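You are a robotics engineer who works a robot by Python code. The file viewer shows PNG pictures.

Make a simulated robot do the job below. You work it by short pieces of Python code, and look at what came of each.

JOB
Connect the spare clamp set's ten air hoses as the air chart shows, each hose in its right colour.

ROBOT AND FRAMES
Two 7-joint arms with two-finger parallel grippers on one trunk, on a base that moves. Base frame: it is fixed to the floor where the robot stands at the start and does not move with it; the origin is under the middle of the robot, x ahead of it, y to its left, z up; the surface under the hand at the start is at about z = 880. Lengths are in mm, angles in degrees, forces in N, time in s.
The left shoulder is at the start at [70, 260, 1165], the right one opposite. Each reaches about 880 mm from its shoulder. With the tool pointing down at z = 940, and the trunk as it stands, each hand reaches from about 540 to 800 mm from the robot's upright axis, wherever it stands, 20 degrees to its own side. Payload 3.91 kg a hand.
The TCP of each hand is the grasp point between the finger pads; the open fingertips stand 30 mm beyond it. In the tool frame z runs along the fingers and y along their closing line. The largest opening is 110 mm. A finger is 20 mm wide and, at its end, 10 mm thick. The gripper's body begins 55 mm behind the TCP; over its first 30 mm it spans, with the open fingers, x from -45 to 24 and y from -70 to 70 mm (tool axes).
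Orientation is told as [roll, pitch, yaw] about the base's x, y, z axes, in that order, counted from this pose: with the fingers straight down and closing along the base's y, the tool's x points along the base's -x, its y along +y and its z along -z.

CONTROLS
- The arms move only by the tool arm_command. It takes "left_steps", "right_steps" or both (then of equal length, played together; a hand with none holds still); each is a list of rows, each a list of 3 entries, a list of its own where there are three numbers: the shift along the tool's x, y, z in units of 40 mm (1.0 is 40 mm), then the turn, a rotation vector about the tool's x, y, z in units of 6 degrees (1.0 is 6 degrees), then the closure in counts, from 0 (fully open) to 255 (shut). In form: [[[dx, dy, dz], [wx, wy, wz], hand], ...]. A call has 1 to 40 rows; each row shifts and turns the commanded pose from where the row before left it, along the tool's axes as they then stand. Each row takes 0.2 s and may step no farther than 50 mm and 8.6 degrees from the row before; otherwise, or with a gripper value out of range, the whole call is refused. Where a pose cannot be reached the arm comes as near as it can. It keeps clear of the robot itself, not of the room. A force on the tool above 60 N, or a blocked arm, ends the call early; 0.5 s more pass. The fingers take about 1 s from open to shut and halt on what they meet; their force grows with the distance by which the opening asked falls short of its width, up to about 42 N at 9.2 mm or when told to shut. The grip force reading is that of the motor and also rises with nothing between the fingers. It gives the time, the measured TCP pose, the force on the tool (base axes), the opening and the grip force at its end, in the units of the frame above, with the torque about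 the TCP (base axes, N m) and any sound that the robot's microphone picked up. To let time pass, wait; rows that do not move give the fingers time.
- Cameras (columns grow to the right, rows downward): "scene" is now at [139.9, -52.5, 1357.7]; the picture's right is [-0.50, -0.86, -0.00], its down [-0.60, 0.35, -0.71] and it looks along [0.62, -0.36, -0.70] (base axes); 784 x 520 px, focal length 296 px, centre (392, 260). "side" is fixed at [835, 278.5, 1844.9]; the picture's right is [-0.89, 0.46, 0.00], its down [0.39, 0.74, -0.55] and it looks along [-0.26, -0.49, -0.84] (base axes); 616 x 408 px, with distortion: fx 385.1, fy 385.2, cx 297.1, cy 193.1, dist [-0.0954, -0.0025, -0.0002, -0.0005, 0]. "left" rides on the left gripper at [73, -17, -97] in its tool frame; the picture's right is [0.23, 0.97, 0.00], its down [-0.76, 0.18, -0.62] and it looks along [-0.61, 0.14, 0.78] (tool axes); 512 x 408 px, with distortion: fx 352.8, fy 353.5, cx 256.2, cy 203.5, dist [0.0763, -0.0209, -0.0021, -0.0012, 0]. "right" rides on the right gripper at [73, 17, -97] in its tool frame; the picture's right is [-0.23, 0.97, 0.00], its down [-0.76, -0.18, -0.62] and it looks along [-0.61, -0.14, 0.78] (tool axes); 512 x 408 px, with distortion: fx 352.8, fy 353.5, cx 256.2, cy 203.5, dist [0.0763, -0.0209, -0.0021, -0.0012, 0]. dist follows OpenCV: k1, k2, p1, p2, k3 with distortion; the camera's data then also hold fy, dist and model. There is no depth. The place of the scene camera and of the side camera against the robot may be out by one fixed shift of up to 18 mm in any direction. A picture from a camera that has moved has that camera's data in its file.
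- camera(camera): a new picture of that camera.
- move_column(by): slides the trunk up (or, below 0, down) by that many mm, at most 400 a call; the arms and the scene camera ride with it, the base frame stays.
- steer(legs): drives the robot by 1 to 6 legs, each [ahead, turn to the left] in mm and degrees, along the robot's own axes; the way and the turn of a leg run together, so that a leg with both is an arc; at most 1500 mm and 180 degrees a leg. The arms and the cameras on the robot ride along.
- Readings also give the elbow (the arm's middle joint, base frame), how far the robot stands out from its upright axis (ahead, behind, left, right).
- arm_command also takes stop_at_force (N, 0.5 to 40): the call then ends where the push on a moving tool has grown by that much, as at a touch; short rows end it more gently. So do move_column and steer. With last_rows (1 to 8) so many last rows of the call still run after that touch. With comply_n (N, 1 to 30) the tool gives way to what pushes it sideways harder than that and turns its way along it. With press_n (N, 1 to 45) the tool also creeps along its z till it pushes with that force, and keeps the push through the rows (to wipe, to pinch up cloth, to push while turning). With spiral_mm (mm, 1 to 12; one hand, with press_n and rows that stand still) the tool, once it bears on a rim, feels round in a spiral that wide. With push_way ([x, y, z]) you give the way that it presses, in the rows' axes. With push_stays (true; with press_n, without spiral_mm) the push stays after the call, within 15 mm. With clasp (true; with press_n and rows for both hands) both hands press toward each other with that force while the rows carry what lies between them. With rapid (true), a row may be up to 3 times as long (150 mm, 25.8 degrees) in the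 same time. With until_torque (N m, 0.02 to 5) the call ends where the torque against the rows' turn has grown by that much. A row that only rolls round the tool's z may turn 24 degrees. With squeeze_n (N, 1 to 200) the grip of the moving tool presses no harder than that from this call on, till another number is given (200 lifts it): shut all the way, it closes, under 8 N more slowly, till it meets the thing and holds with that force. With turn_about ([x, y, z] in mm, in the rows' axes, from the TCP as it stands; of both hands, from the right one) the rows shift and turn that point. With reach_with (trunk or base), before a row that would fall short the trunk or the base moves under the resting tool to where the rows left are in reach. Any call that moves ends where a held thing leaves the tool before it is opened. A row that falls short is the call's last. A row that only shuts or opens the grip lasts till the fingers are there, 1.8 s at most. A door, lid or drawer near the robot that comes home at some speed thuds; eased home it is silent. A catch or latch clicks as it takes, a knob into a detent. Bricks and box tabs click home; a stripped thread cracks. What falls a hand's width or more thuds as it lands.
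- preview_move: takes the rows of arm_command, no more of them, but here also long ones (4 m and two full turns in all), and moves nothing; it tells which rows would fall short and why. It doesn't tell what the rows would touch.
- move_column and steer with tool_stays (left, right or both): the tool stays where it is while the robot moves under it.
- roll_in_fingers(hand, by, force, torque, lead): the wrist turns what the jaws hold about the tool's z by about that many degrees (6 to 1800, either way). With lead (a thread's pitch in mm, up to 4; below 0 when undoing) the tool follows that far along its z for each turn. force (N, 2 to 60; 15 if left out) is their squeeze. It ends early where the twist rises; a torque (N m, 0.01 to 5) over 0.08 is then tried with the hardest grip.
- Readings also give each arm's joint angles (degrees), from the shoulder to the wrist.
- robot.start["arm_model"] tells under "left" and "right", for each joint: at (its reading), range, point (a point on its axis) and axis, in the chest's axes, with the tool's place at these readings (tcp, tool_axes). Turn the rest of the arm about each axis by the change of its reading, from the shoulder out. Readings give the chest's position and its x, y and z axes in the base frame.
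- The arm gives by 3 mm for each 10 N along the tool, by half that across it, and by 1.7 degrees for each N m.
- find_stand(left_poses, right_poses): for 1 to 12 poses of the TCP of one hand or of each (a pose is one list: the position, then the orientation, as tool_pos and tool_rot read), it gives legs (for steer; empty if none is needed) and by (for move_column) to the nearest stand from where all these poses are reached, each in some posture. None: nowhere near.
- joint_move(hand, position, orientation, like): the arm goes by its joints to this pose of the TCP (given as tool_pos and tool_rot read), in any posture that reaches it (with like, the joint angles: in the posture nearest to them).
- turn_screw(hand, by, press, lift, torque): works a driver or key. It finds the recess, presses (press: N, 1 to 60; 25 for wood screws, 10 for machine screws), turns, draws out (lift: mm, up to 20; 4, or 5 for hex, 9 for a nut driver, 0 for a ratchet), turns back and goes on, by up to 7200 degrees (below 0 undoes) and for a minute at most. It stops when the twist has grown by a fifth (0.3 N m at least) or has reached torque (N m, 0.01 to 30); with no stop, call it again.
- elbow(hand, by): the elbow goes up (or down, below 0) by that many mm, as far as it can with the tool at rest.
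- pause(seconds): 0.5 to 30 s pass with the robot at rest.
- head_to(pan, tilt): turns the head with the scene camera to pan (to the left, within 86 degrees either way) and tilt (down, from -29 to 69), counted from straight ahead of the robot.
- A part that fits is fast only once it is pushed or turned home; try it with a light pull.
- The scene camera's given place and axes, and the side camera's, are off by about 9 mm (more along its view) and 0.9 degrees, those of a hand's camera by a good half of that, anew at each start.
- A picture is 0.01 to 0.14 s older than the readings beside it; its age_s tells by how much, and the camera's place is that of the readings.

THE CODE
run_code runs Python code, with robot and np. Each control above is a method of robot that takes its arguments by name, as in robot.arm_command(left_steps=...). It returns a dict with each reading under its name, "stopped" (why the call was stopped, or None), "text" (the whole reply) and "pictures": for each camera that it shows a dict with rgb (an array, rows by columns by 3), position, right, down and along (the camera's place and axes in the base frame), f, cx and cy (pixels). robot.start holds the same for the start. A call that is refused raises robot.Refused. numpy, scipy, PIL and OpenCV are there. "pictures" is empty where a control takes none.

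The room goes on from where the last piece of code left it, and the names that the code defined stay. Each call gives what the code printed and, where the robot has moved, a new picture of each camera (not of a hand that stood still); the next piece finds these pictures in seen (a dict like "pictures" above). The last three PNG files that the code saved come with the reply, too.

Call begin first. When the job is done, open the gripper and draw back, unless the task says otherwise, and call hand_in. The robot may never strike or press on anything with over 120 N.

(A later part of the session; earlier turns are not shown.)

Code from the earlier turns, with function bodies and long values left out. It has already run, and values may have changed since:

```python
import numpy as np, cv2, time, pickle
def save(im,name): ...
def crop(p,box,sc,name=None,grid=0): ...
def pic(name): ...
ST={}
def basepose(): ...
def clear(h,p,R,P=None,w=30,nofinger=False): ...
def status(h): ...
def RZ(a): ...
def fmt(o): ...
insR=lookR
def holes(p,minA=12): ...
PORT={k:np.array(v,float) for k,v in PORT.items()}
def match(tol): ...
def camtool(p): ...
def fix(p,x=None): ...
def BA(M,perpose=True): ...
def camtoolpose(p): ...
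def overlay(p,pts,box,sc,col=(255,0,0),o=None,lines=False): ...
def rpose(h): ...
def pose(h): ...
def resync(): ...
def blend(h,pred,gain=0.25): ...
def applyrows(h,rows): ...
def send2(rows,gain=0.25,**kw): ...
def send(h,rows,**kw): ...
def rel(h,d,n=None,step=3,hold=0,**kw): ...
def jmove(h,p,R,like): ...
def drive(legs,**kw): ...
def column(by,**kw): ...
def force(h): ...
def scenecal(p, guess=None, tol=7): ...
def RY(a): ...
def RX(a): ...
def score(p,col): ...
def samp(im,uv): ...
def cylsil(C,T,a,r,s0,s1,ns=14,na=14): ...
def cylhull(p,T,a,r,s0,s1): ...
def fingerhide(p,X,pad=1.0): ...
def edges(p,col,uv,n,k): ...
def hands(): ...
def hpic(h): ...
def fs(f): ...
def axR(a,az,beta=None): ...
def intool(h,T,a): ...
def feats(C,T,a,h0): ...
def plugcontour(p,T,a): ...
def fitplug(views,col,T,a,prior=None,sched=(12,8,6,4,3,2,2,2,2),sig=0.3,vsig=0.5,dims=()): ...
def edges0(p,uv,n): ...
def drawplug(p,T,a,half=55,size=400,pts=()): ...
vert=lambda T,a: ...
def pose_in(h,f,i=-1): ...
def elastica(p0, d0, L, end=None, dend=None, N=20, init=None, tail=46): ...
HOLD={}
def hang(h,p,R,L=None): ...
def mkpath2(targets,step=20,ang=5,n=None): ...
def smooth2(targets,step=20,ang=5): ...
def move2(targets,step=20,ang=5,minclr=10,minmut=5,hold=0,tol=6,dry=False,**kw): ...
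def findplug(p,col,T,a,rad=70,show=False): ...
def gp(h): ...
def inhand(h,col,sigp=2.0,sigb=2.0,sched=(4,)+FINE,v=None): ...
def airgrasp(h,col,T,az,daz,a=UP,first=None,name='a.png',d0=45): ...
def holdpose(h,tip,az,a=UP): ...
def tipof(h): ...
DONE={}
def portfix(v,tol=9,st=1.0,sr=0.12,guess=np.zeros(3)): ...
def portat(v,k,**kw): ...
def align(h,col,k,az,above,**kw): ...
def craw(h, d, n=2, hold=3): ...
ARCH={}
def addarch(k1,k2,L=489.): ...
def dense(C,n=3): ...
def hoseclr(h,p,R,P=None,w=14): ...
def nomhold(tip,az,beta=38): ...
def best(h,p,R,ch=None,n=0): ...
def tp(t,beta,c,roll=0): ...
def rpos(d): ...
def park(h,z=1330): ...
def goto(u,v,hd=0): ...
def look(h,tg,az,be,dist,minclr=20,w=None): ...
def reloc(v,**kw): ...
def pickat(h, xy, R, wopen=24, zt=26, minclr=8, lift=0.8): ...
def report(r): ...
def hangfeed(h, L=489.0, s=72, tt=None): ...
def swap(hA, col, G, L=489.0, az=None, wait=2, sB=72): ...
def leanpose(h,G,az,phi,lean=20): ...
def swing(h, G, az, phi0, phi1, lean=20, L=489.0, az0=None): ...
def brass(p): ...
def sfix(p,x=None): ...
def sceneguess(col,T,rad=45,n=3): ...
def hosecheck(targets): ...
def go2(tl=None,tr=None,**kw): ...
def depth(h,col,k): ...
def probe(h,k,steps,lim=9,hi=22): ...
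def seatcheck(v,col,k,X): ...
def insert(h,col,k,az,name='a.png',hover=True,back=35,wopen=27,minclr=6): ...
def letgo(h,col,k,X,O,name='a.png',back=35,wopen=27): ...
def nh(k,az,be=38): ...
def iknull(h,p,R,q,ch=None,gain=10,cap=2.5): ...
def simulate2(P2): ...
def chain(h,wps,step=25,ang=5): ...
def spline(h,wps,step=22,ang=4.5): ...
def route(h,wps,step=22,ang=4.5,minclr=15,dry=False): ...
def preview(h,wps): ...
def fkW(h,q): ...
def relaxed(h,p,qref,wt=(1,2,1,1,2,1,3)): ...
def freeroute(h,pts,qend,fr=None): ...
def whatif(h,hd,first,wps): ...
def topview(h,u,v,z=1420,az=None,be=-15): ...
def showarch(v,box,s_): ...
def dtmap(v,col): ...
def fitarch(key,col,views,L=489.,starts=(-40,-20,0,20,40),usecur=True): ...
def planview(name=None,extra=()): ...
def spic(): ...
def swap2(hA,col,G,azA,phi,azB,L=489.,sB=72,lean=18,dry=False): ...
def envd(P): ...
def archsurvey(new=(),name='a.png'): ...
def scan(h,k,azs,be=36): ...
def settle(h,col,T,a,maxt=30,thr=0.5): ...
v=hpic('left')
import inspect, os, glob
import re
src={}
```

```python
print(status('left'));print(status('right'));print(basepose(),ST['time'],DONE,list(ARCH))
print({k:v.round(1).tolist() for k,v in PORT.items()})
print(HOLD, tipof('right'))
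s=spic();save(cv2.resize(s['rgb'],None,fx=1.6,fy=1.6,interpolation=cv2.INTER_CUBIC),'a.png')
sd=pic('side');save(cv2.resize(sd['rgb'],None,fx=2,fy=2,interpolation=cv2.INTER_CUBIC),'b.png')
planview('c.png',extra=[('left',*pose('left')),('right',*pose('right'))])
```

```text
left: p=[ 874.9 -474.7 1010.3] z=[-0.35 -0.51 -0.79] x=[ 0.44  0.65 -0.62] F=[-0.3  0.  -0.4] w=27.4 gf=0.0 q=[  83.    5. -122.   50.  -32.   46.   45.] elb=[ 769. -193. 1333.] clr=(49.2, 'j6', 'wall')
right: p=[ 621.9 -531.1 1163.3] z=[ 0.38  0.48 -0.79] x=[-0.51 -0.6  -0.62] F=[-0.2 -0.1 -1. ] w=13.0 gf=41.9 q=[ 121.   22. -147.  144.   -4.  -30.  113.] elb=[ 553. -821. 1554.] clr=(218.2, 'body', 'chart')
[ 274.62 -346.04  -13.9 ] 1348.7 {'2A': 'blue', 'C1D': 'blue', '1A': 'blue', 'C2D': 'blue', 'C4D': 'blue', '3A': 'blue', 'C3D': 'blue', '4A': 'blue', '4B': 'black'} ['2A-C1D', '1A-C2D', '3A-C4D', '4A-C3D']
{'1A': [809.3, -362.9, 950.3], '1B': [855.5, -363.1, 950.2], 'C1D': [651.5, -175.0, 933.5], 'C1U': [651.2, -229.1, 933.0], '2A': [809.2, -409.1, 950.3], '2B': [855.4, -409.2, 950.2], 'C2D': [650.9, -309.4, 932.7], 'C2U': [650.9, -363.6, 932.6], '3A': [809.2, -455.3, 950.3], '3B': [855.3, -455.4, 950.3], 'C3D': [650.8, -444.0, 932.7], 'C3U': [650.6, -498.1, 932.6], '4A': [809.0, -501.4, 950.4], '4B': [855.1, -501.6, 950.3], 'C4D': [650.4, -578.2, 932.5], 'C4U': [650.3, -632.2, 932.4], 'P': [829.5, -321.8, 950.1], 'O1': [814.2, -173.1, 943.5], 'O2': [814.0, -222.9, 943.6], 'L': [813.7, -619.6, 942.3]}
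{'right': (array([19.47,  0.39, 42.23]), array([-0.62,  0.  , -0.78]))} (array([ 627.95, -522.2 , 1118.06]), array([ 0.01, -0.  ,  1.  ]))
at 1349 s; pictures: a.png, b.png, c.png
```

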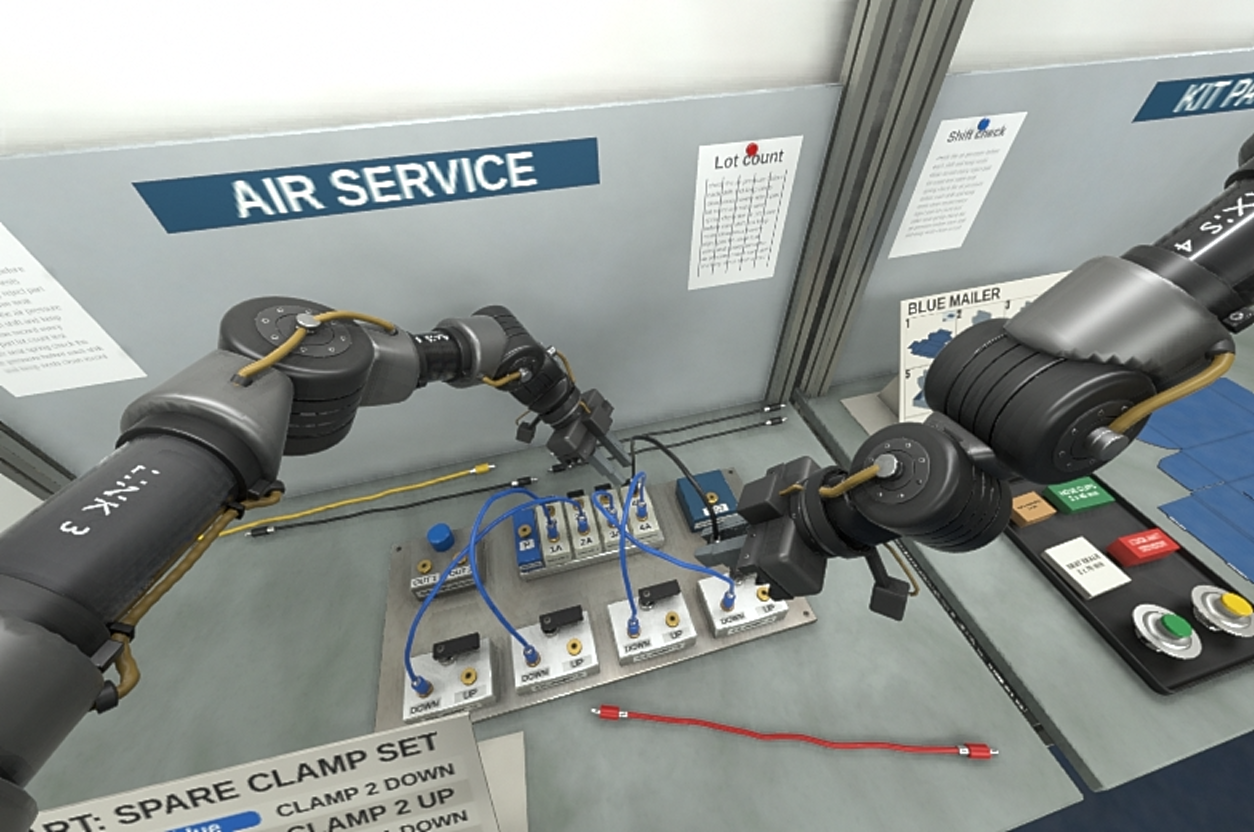

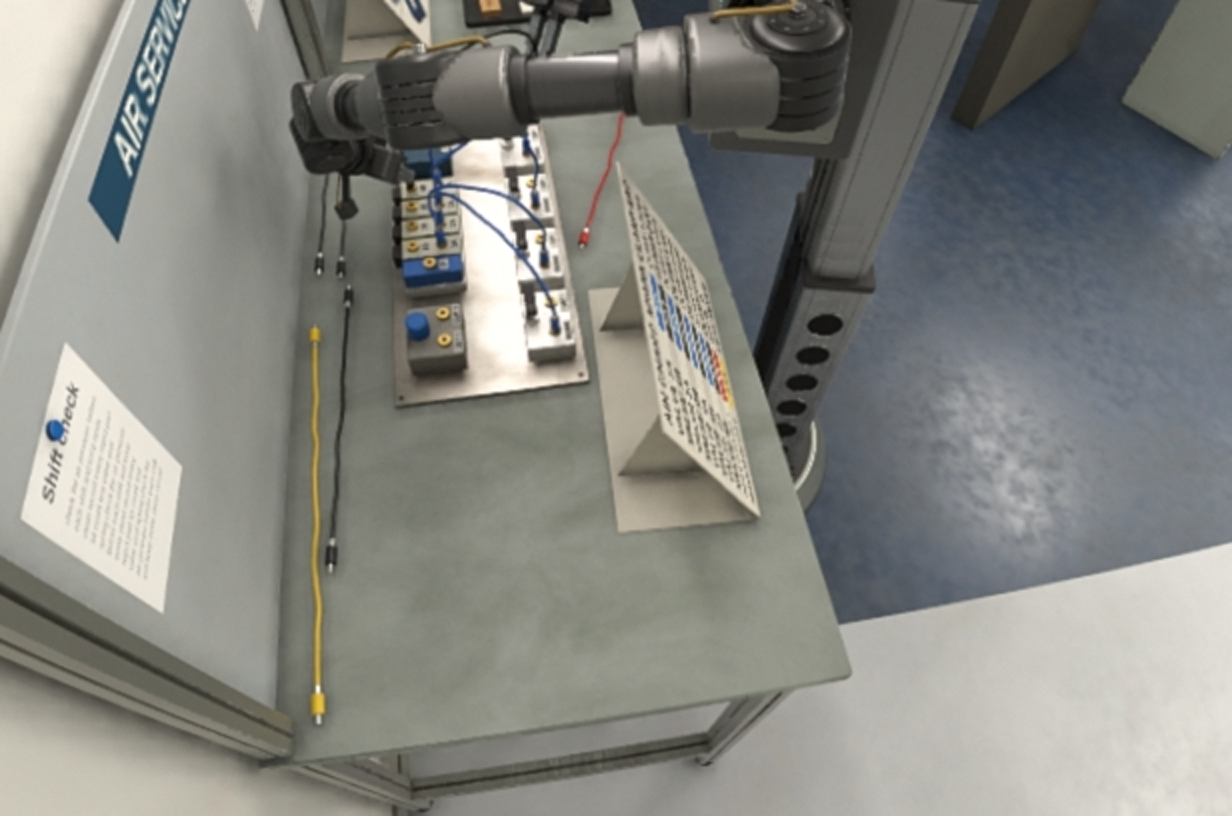

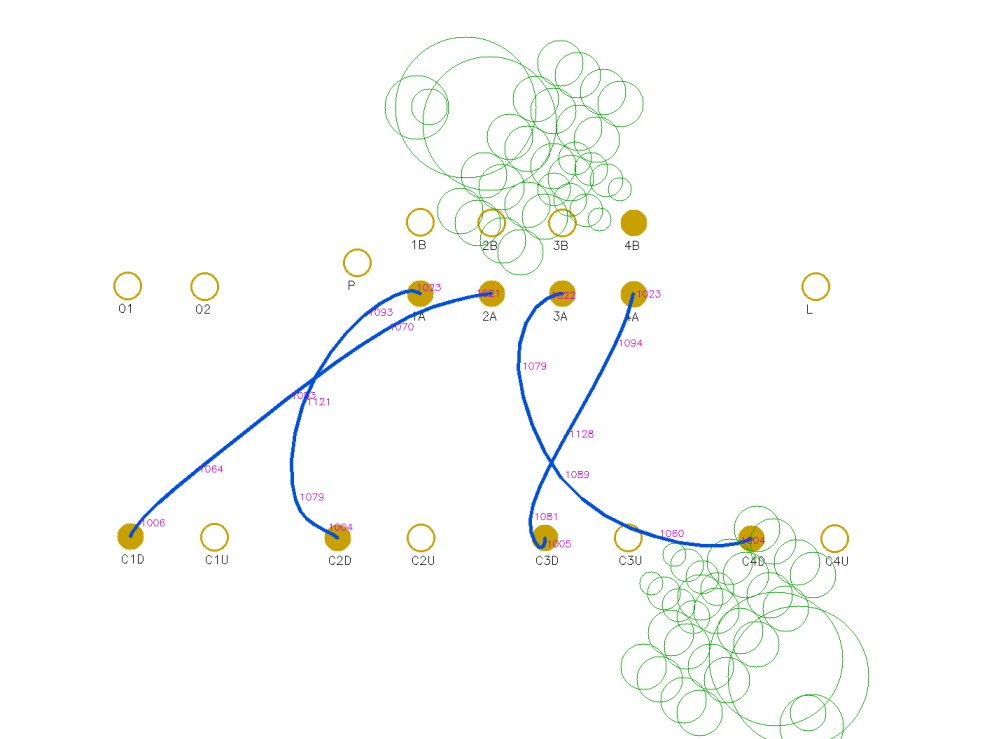

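```python
for az in (-110,-120,-130,-140,-150,-160):
    for tip in ([615,-510,1020],[615,-505,975],PORT['C3U']+[0,0,22],PORT['C3U']+[0,0,-12]):
        p,R=holdpose('right',tip,az);print(az,np.round(tip),hoseclr('right',p,R),clear('right',p,R,None,14,True))
    print(fmt(best('right',p,R)) if False else '')
p,R=pose('left')
go2((p+[10,40,90],R),None,dry=True)
```

```text
-110 [ 615 -510 1020] [(12, 'finger', '3A-C4D'), (66, 'finger', '4A-C3D'), (97, 'finger', 'plugC3D')] (129.6, 'body', 'levers')
-110 [ 615 -505  975] [(17, 'finger', '3A-C4D'), (56, 'finger', '4A-C3D'), (64, 'finger', 'plugC3D')] (85.2, 'body', 'levers')
-110 [ 651. -498.  955.] [(0, 'body', '3A-C4D'), (38, 'finger', '4A-C3D'), (38, 'finger', 'plugC3D')] (62.9, 'body', 'levers')
-110 [ 651. -498.  921.] [(-6, 'body', '3A-C4D'), (31, 'body', 'plugC4D'), (33, 'finger', 'plugC3D')] (28.9, 'body', 'levers')

-120 [ 615 -510 1020] [(14, 'finger', '3A-C4D'), (65, 'finger', '4A-C3D'), (95, 'finger', 'plugC4D')] (132.2, 'body', 'levers')
-120 [ 615 -505  975] [(21, 'finger', '3A-C4D'), (56, 'finger', '4A-C3D'), (66, 'finger', 'plugC3D')] (88.9, 'body', 'levers')
-120 [ 651. -498.  955.] [(2, 'body', '3A-C4D'), (36, 'finger', '4A-C3D'), (36, 'finger', 'plugC3D')] (62.9, 'body', 'levers')
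-120 [ 651. -498.  921.] [(-15, 'body', '3A-C4D'), (30, 'body', 'plugC4D'), (32, 'finger', 'plugC3D')] (28.9, 'body', 'levers')

-130 [ 615 -510 1020] [(15, 'finger', '3A-C4D'), (64, 'finger', '4A-C3D'), (94, 'finger', 'plugC4D')] (136.2, 'body', 'levers')
-130 [ 615 -505  975] [(25, 'finger', '3A-C4D'), (54, 'finger', '4A-C3D'), (64, 'finger', 'plugC3D')] (94.5, 'body', 'levers')
-130 [ 651. -498.  955.] [(5, 'finger', '3A-C4D'), (34, 'finger', '4A-C3D'), (35, 'finger', 'plugC3D')] (64.0, 'body', 'levers')
-130 [ 651. -498.  921.] [(-8, 'body', '3A-C4D'), (29, 'body', 'plugC4D'), (30, 'finger', 'plugC3D')] (30.7, 'body', 'levers')

-140 [ 615 -510 1020] [(15, 'finger', '3A-C4D'), (62, 'finger', '4A-C3D'), (94, 'finger', 'plugC4D')] (141.6, 'body', 'levers')
-140 [ 615 -505  975] [(29, 'finger', '3A-C4D'), (52, 'finger', '4A-C3D'), (62, 'finger', 'plugC3D')] (101.9, 'body', 'levers')
-140 [ 651. -498.  955.] [(6, 'body', '3A-C4D'), (33, 'finger', '4A-C3D'), (34, 'finger', 'plugC3D')] (67.7, 'body', 'levers')
-140 [ 651. -498.  921.] [(-14, 'body', '3A-C4D'), (29, 'finger', 'plugC3D'), (30, 'body', 'plugC4D')] (36.9, 'body', 'levers')

-150 [ 615 -510 1020] [(16, 'finger', '3A-C4D'), (60, 'finger', '4A-C3D'), (93, 'finger', 'plugC4D')] (148.0, 'body', 'levers')
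-150 [ 615 -505  975] [(32, 'finger', '3A-C4D'), (50, 'finger', '4A-C3D'), (61, 'finger', 'plugC3D')] (110.3, 'body', 'levers')
-150 [ 651. -498.  955.] [(6, 'body', '3A-C4D'), (32, 'finger', '4A-C3D'), (33, 'finger', 'plugC3D')] (73.6, 'body', 'levers')
-150 [ 651. -498.  921.] [(-11, 'body', '3A-C4D'), (28, 'finger', 'plugC3D'), (35, 'body', 'plugC4D')] (45.9, 'body', 'levers')

-160 [ 615 -510 1020] [(17, 'finger', '3A-C4D'), (59, 'finger', '4A-C3D'), (93, 'finger', 'plugC4D')] (155.1, 'body', 'levers')
-160 [ 615 -505  975] [(34, 'finger', '3A-C4D'), (49, 'finger', '4A-C3D'), (59, 'finger', 'plugC3D')] (119.3, 'body', 'levers')
-160 [ 651. -498.  955.] [(8, 'body', '3A-C4D'), (32, 'finger', '4A-C3D'), (32, 'finger', 'plugC3D')] (80.9, 'body', 'levers')
-160 [ 651. -498.  921.] [(-4, 'body', '3A-C4D'), (27, 'body', '4A-C3D'), (27, 'finger', 'plugC3D')] (56.1, 'body', 'levers')

  hose clr left ((15, 'finger', 'plug4B'), 0) / 18
{'left': {'err': 0.3, 'clr': (38.4, 'j6', 'wall', 9), 'jm': 25, 'q': array([  92.,   14., -115.,   62.,  -43.,   45.,   43.]), 'elb': array([ 782., -141., 1392.])}, 'mut': (206.6, 'body', 'finger', 0)}
at 1349 s; pictures: none, as the robot has not moved
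```

```python
p,R=pose('left')
go2((p+[5,40,90],R),None)
print(status('left'))
for az in (-130,-140,-150):
    print(az)
    for tip in ([605,-520,1040],[612,-508,975]):
        go2(None,holdpose('right',tip,az),dry=True)
```

```text
hose clr left ((15, 'finger', 'plug4B'), 0) / 18
left: p=[ 879.9 -434.5 1100.1] z=[-0.35 -0.51 -0.79] x=[ 0.44  0.65 -0.62] F=[1.  1.1 0.9] w=27.4 gf=0.1 q=[  93.   15. -118.   65.  -39.   44.   47.] elb=[ 784. -136. 1399.] clr=(44.3, 'j6', 'wall')
-130
  hose clr right ((25, 'finger', '3A-C4D'), 13) / 16
{'right': {'err': 1.0, 'clr': (158.4, 'body', 'levers', 9), 'jm': 1, 'q': array([  98.,   30., -137.,  142.,  -11.,  -43.,  100.]), 'elb': array([ 561., -867., 1417.])}, 'mut': (225.0, 'body', 'finger', 0)}
  hose clr right ((10, 'finger', '3A-C4D'), 14) / 26
{'right': {'err': 0.6, 'clr': (95.9, 'body', 'levers', 14), 'jm': 1, 'q': array([  80.,   34., -125.,  133.,  -15.,  -43.,   88.]), 'elb': array([ 539., -880., 1315.])}, 'mut': (224.2, 'finger', 'finger', 5)}
-140
  hose clr right ((26, 'finger', '3A-C4D'), 14) / 16
{'right': {'err': 6.9, 'clr': (164.0, 'body', 'levers', 9), 'jm': 1, 'q': array([ 101.,   22., -146.,  143.,   -2.,  -53.,  109.]), 'elb': array([ 592., -823., 1438.])}, 'mut': (225.1, 'body', 'finger', 0)}
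  hose clr right ((11, 'finger', '3A-C4D'), 13) / 26
{'right': {'err': 0.7, 'clr': (103.5, 'body', 'levers', 14), 'jm': 1, 'q': array([  79.,   31., -126.,  135.,  -15.,  -54.,   98.]), 'elb': array([ 551., -865., 1308.])}, 'mut': (224.6, 'body', 'finger', 0)}
-150
  hose clr right ((28, 'finger', '3A-C4D'), 12) / 16
{'right': {'err': 15.3, 'clr': (170.4, 'body', 'levers', 9), 'jm': 1, 'q': array([ 102.,   14., -146.,  143.,   -9.,  -62.,  131.]), 'elb': array([ 617., -777., 1447.])}, 'mut': (225.1, 'body', 'finger', 0)}
  hose clr right ((11, 'finger', '3A-C4D'), 14) / 26
{'right': {'err': 1.5, 'clr': (112.2, 'body', 'levers', 14), 'jm': 1, 'q': array([  82.,   23., -132.,  137.,  -16.,  -65.,  116.]), 'elb': array([ 584., -828., 1323.])}, 'mut': (224.6, 'body', 'finger', 0)}
at 1351 s; pictures: scene, left, side
```

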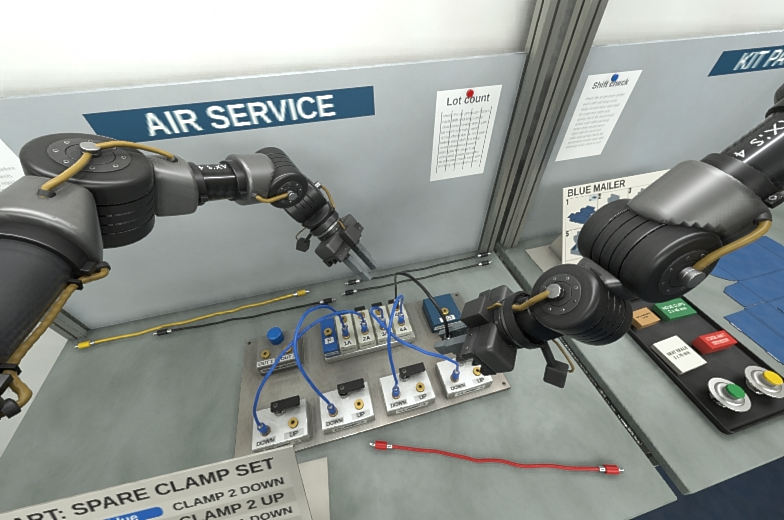

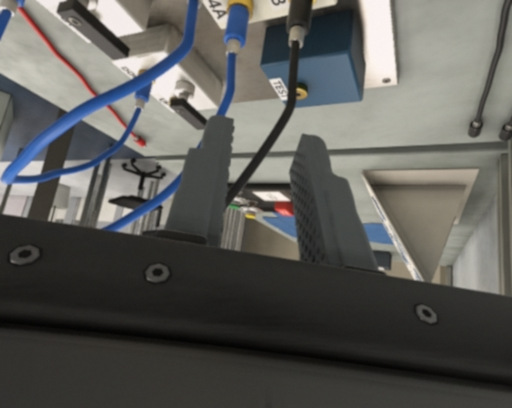

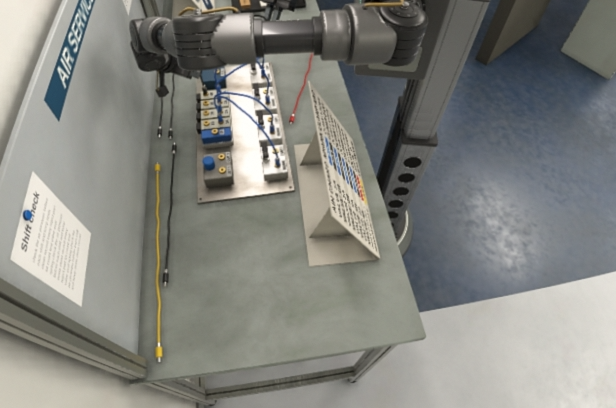

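```python
p,R=pose('left')
go2((p+[-30,80,110],R),holdpose('right',[612,-520,1045],-130))
go2(None,holdpose('right',[612,-508,975],-140))
print(status('right'))
s=spic();crop(s,(330,240,560,420),4,'a.png') if False else save(cv2.resize(s['rgb'][240:430,300:560],None,fx=4,fy=4,interpolation=cv2.INTER_CUBIC),'a.png')
```

```text
hose clr left ((60, 'finger', '3A-C4D'), 0) / 24
  hose clr right ((21, 'finger', '3A-C4D'), 21) / 24
  hose clr right ((16, 'finger', '3A-C4D'), 4) / 15
right: p=[ 603.7 -515.2 1020.8] z=[ 0.48  0.4  -0.78] x=[-0.6  -0.5  -0.62] F=[ 0.   0.  -0.6] w=13.0 gf=41.6 q=[  76.   32. -124.  135.  -15.  -55.   96.] elb=[ 542. -868. 1302.] clr=(104.1, 'body', 'levers')
at 1357 s; pictures: scene, right, left, side, a.png
```

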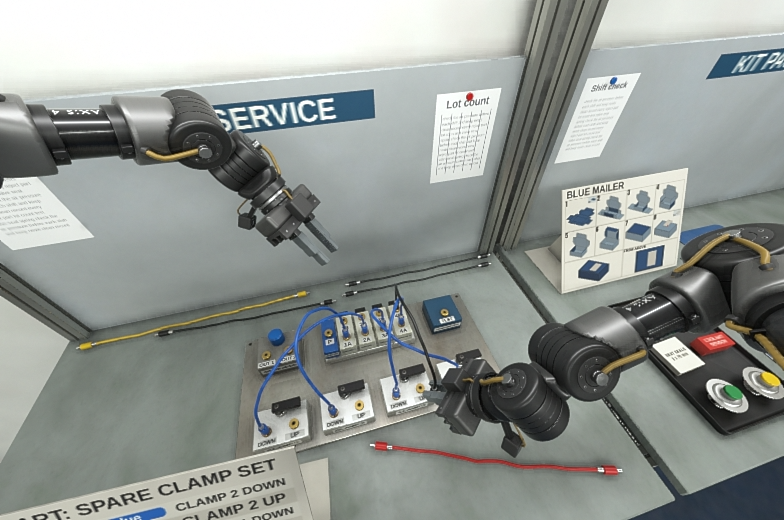

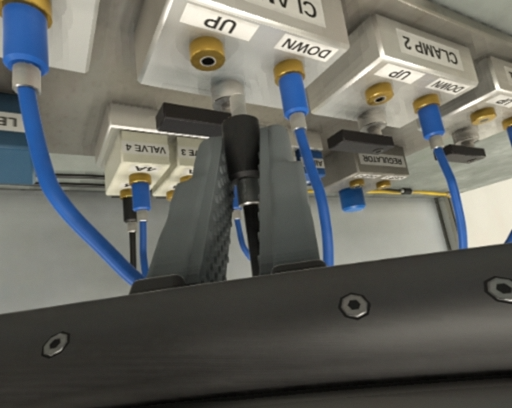

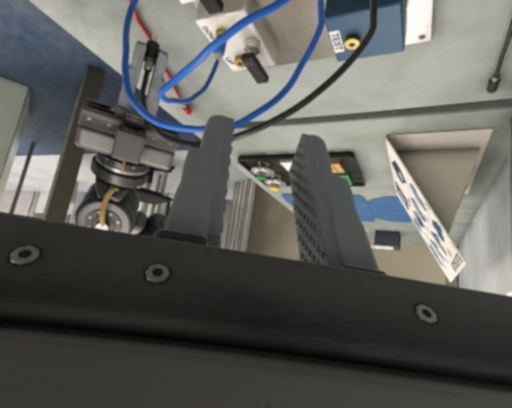

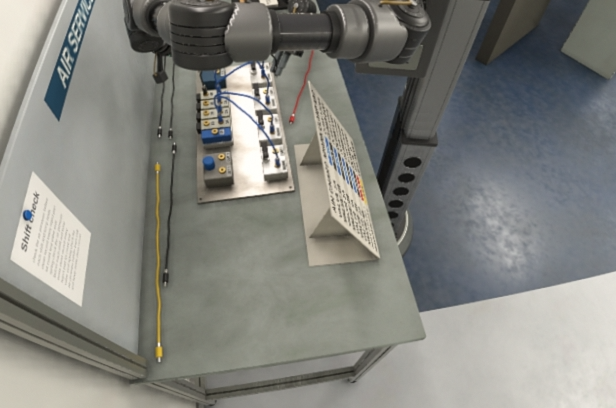

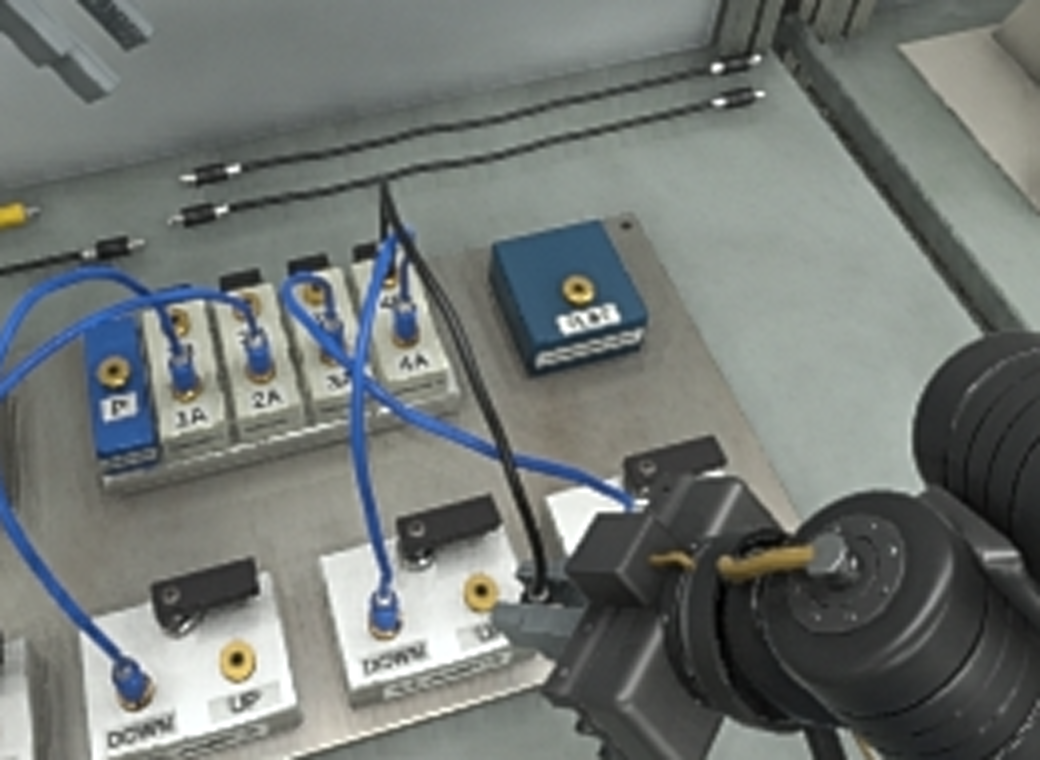

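```python
move2({'right':holdpose('right',PORT['C3U']+[0,0,22],-140)},step=7,ang=3,hold=2,minclr=6,minmut=0)
print(status('right'))
v,f,X=align('right','black','C3U',-140,22,tol=12,st=2)
save(drawplug(v,f['T'],f['a'],110,700,[X]),'a.png')
s=spic();save(cv2.resize(s['rgb'][240:430,300:560],None,fx=4,fy=4,interpolation=cv2.INTER_CUBIC),'b.png')
```

```text
right: p=[ 642.3 -506.   999.6] z=[ 0.48  0.4  -0.78] x=[-0.6  -0.5  -0.62] F=[-0.8 -0.2  0.2] w=13.0 gf=42.0 q=[  77.   28. -125.  126.  -14.  -48.   97.] elb=[ 560. -852. 1300.] clr=(67.5, 'body', 'levers')
  inhand right: centre [ 4.88  0.48 23.38] beta 38.9 ay -0.004 tip [19.96  0.56 42.05] n=[40] med=0.27 inl=0.8
  port C3U: shift [ 0.82  0.27 -1.34] from ['C2U', 'C3U'] err [0.1 0. ]
  tip-port [-1.49 -0.76 22.98] tilt [ 0.5 -0.1]
at 1360 s; pictures: scene, right, side, a.png, b.png
```

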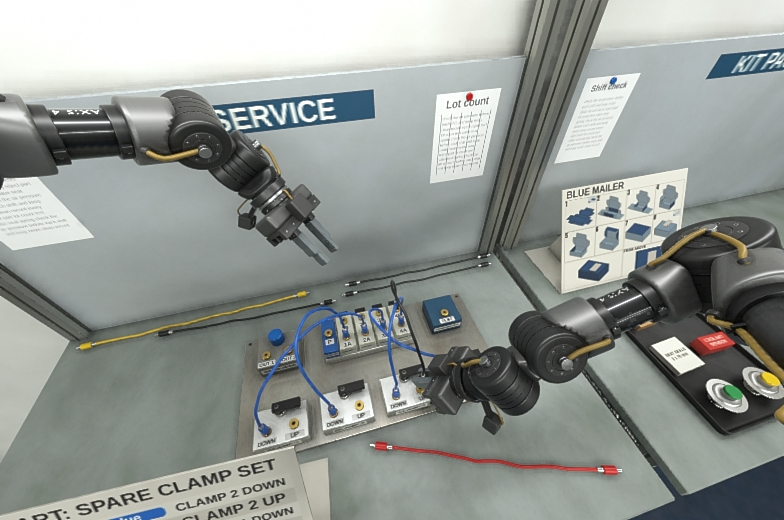

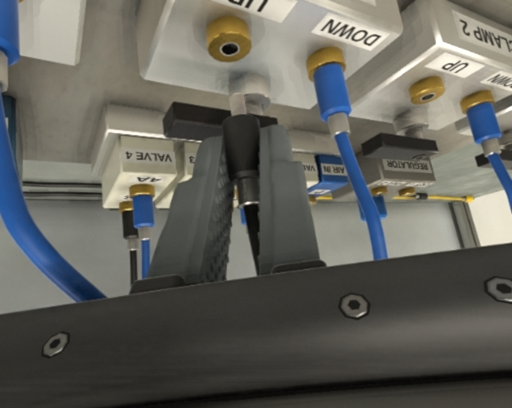

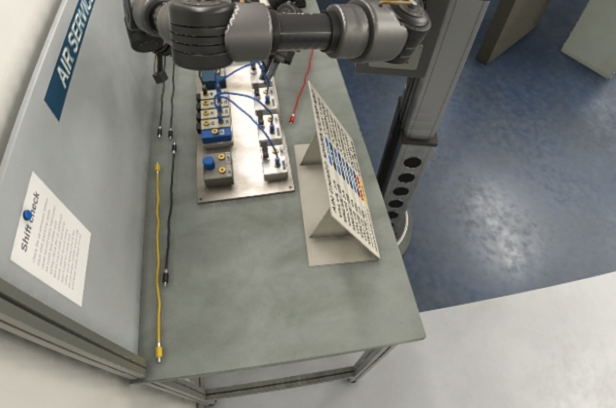

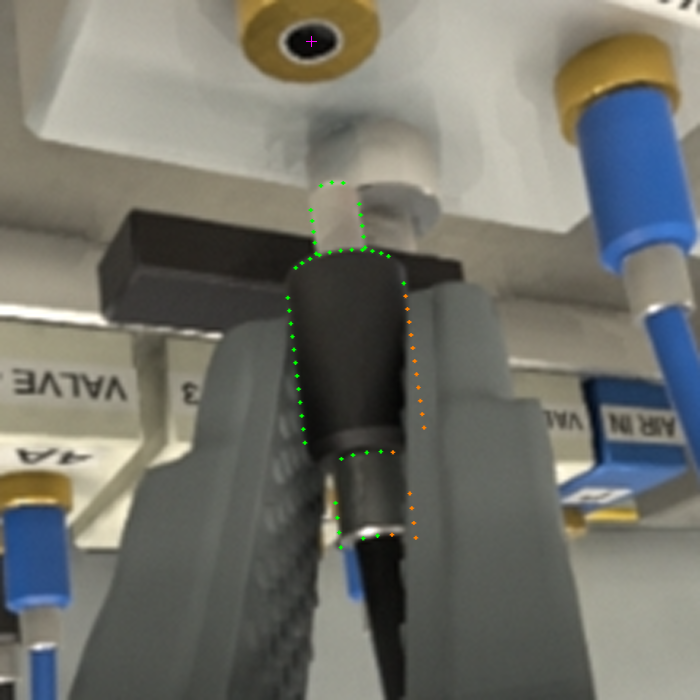

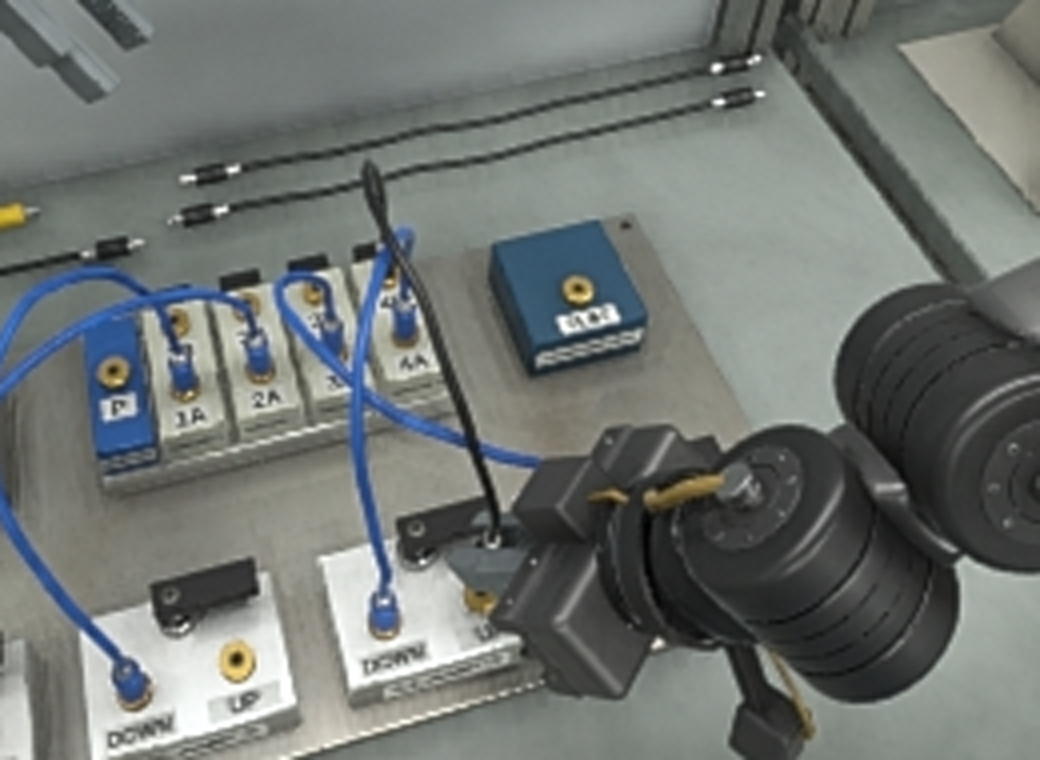

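```python
insert('right','black','C3U',-140,hover=False)
print(status('right'))
addarch('4B','C3U')
s=spic();save(cv2.resize(s['rgb'][240:430,300:560],None,fx=4,fy=4,interpolation=cv2.INTER_CUBIC),'b.png')
```

```text
inhand right: centre [ 4.94  0.49 23.33] beta 39.2 ay -0.006 tip [20.09  0.62 41.94] n=[38] med=0.22 inl=0.82
  port C3U: shift [ 0.84  0.28 -1.35] from ['C2U', 'C3U'] err [0.1 0. ]
  tip-port [-1.68 -0.84 23.  ] tilt [ 0.8 -0. ]
  inhand right: centre [ 4.84  0.48 23.35] beta 39.0 ay -0.004 tip [19.94  0.57 42.  ] n=[39] med=0.16 inl=0.95
  port C3U: shift [ 0.23 -0.4  -2.06] from ['C2U', 'C3U'] err [0.1 0.1]
  tip-port [0.76 0.75 7.75] tilt [-0.2 -0. ]
   >> ['heard: snap']
   in:2.8/4N push:6.4/7N push:7.0/10N push:10.2/10N push:12.9/13N push:12.9/16N push:13.0/24N ease:12.9/1N [ 2.2 -0.4  0.5]
  seated C3U black
right: p=[ 625.  -519.7  991.5] z=[ 0.48  0.41 -0.78] x=[-0.59 -0.51 -0.63] F=[ 0.1 -0.8 -1.1] w=27.1 gf=0.0 q=[  74.   33. -125.  128.   -9.  -50.   88.] elb=[ 537. -871. 1288.] clr=(67.6, 'body', 'levers')
at 1377 s; pictures: scene, right, side, a.png, b.png
```

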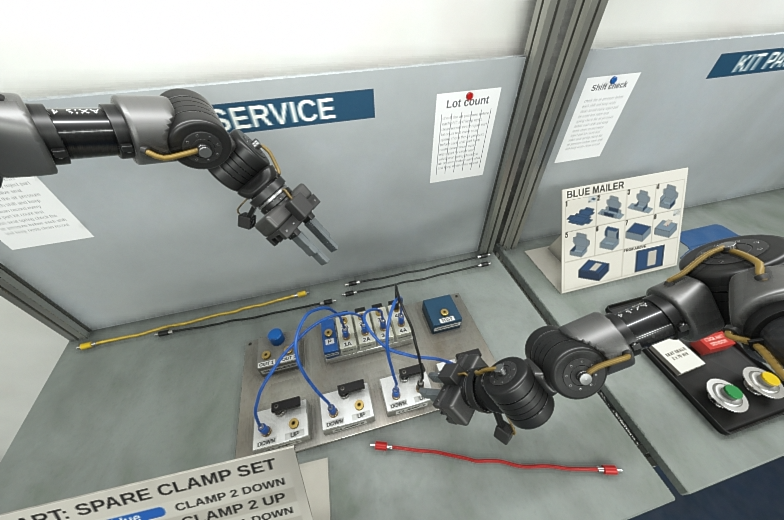

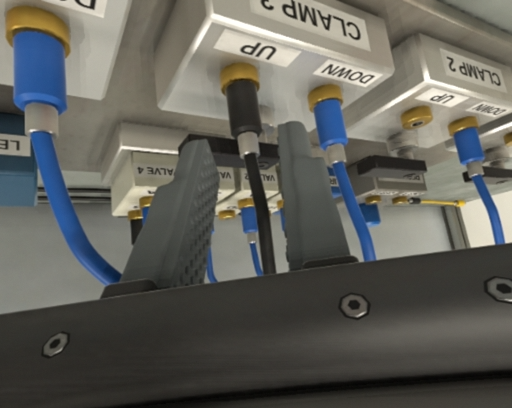

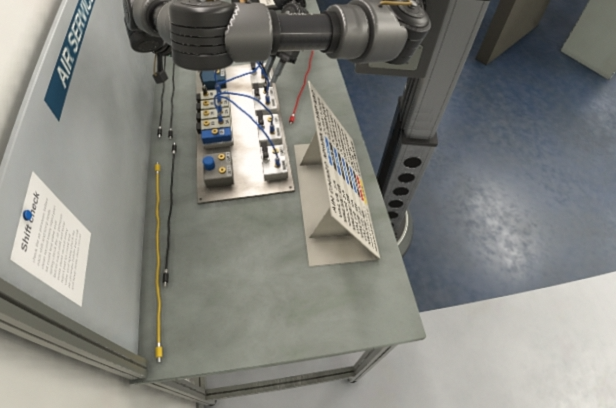

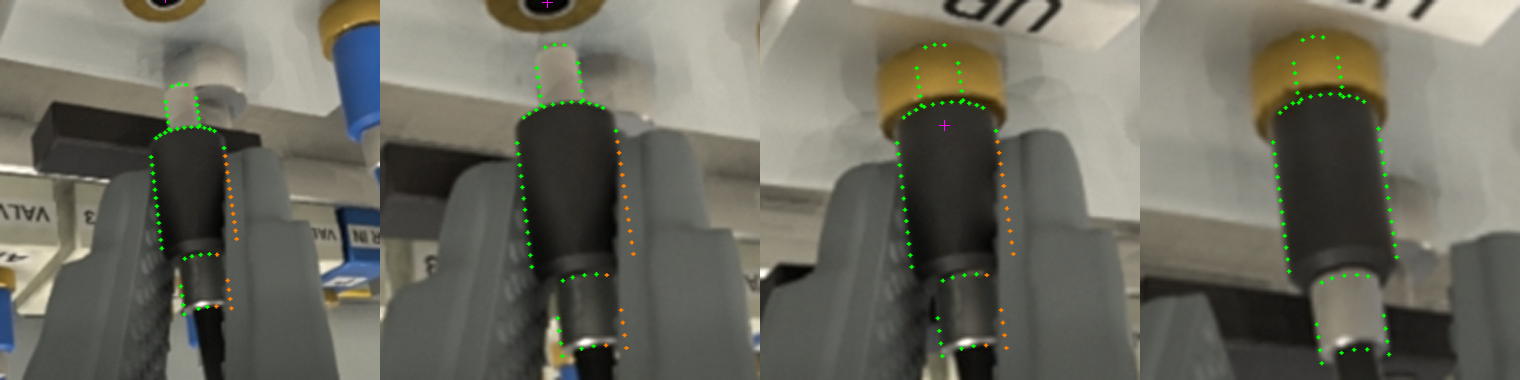

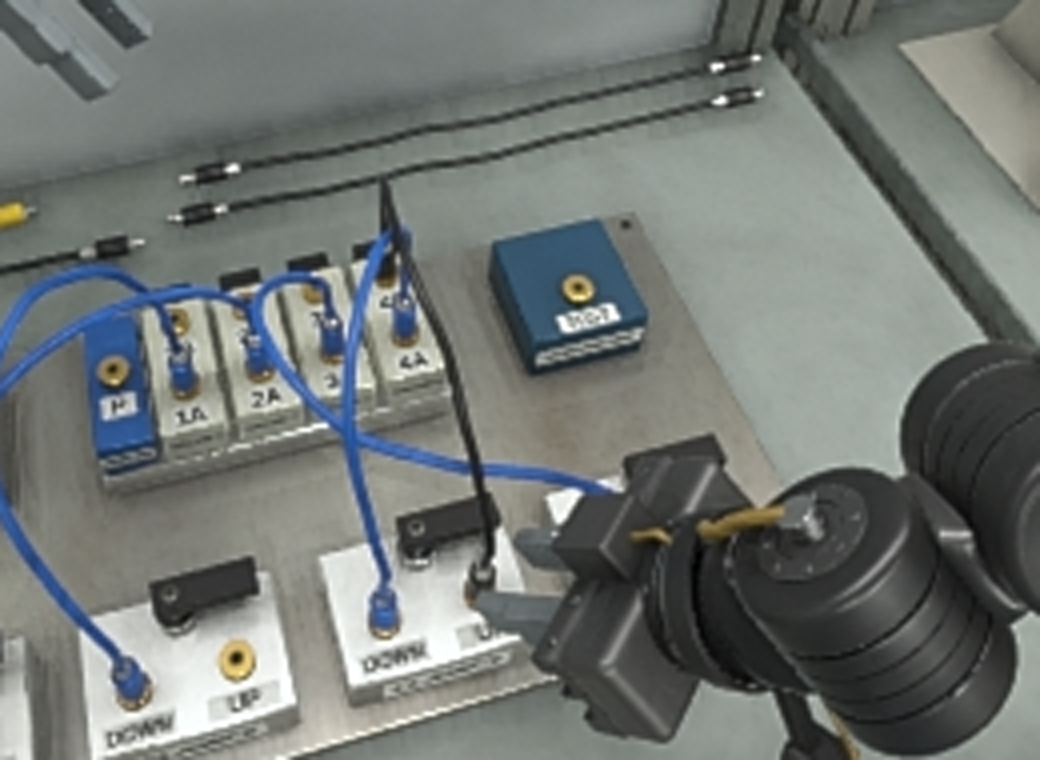

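```python
p,R=pose('right')
go2(None,(p+[-30,-35,40],R))
go2(None,(p+[-10,-150,170],insR(-115,35)))
print(status('right'))
for nm in ['L5','HIGH','BETA','GP','YOFF','LEN']:
    print(nm,globals().get(nm))
import dis
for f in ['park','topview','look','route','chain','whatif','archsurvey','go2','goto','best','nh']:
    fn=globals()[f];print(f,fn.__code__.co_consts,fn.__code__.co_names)
```

```text
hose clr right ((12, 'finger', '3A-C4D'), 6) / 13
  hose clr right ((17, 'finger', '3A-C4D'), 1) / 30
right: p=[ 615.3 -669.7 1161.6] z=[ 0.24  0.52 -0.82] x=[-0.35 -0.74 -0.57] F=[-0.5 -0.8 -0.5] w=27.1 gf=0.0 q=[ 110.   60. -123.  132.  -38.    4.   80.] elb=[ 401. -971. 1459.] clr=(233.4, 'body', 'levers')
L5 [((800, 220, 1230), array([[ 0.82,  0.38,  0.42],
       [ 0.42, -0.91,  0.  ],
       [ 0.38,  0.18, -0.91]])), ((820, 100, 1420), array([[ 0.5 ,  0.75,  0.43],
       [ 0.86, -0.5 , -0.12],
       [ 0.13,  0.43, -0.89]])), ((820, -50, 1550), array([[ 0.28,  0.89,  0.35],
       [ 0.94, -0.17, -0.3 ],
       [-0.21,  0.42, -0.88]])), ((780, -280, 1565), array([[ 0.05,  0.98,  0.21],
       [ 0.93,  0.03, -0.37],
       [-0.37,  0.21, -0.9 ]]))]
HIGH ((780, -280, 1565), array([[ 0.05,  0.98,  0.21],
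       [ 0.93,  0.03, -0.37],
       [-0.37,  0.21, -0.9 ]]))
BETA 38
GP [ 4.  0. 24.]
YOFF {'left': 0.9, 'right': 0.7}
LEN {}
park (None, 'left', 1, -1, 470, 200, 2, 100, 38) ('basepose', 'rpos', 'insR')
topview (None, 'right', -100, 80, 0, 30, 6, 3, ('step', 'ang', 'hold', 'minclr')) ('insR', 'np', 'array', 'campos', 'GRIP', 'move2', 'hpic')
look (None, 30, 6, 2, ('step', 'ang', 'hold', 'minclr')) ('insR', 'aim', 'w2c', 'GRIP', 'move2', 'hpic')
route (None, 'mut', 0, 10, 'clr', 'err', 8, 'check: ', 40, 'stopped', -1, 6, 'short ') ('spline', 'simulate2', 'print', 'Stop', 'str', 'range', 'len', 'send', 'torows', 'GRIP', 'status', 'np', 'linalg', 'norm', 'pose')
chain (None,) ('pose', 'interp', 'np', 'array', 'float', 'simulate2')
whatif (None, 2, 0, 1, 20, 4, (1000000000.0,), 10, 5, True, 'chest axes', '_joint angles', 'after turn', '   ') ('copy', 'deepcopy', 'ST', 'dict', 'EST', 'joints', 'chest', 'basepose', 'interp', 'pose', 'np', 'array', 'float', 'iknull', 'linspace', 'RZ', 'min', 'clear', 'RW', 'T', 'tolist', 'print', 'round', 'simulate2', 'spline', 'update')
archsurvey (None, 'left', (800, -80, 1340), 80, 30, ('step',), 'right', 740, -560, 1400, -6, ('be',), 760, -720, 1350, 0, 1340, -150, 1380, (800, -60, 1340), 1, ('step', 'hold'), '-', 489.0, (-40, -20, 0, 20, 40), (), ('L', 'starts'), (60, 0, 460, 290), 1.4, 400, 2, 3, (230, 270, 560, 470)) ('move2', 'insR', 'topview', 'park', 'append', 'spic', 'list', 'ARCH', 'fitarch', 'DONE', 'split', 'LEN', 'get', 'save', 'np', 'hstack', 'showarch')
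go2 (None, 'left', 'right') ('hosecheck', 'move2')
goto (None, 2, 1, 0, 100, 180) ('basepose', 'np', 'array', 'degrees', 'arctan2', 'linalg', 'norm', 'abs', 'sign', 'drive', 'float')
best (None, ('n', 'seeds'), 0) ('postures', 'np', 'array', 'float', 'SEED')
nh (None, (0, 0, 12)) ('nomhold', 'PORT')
at 1383 s; pictures: scene, right, side
```

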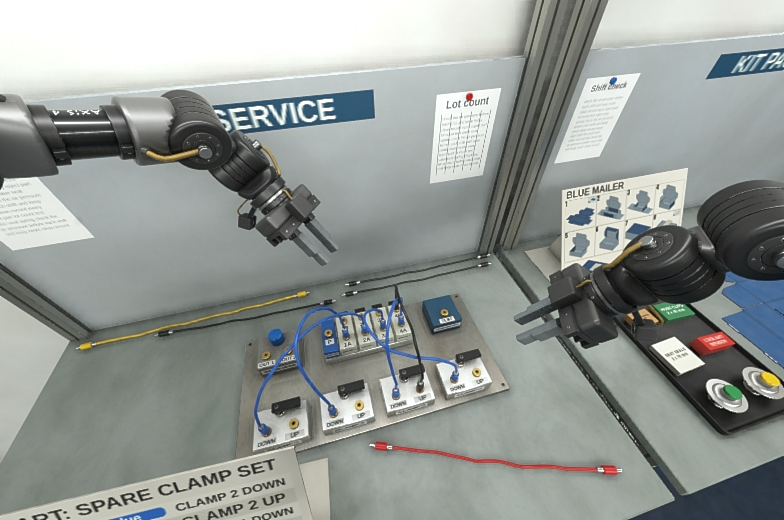

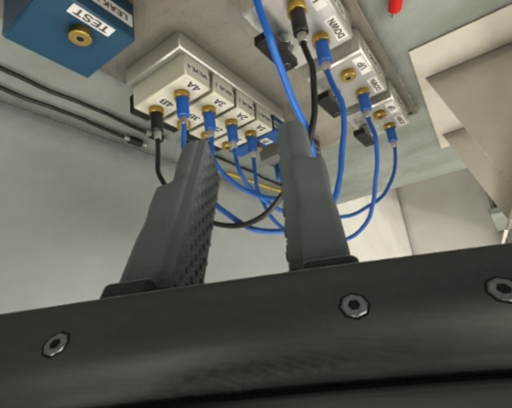

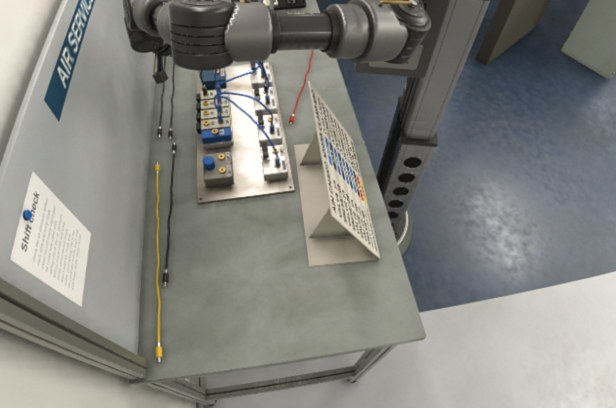

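```python
archsurvey(new=('4B-C3U',))
planview('b.png')
print(status('left'));print(status('right'))
```

```text
2A-C1D 20.4 [[807.0, -396.0, 1022.0], [793.0, -356.0, 1063.0], [764.0, -308.0, 1082.0], [728.0, -261.0, 1082.0], [693.0, -216.0, 1064.0], [664.0, -184.0, 1025.0]]
1A-C2D 36.9 [[811.0, -357.0, 1024.0], [802.0, -338.0, 1079.0], [770.0, -305.0, 1116.0], [718.0, -281.0, 1119.0], [675.0, -281.0, 1080.0], [660.0, -294.0, 1024.0]]
3A-C4D 41.9 [[807.0, -444.0, 1022.0], [780.0, -415.0, 1063.0], [725.0, -415.0, 1078.0], [680.0, -449.0, 1065.0], [661.0, -501.0, 1045.0], [650.0, -551.0, 1018.0]]
4A-C3D 43.6 [[806.0, -500.0, 1024.0], [785.0, -491.0, 1078.0], [749.0, -472.0, 1120.0], [700.0, -443.0, 1123.0], [662.0, -430.0, 1081.0], [645.0, -438.0, 1025.0]]
4B-C3U 56.4 [[855.0, -501.0, 1023.0], [830.0, -495.0, 1075.0], [782.0, -484.0, 1106.0], [725.0, -484.0, 1108.0], [678.0, -490.0, 1076.0], [651.0, -490.0, 1024.0]]
left: p=[ 800.   -60.1 1340.1] z=[-0.09 -0.49 -0.87] x=[ 0.15  0.85 -0.5 ] F=[0.2 0.1 0.4] w=110.0 gf=0.0 q=[ 141.   67. -124.  105.  -77.   44.   48.] elb=[ 603.  183. 1524.] clr=(163.3, 'body', 'wall')
right: p=[ 682.9 -652.9 1340.4] z=[ 0.25  0.56 -0.79] x=[-0.32 -0.72 -0.61] F=[ 0.3  0.3 -0.6] w=110.0 gf=0.0 q=[ 127.   52. -111.  120.  -45.   28.   93.] elb=[ 412. -943. 1543.] clr=(300.7, 'body', 'wall')
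at 1404 s; pictures: scene, right, left, side, a.png, b.png
```

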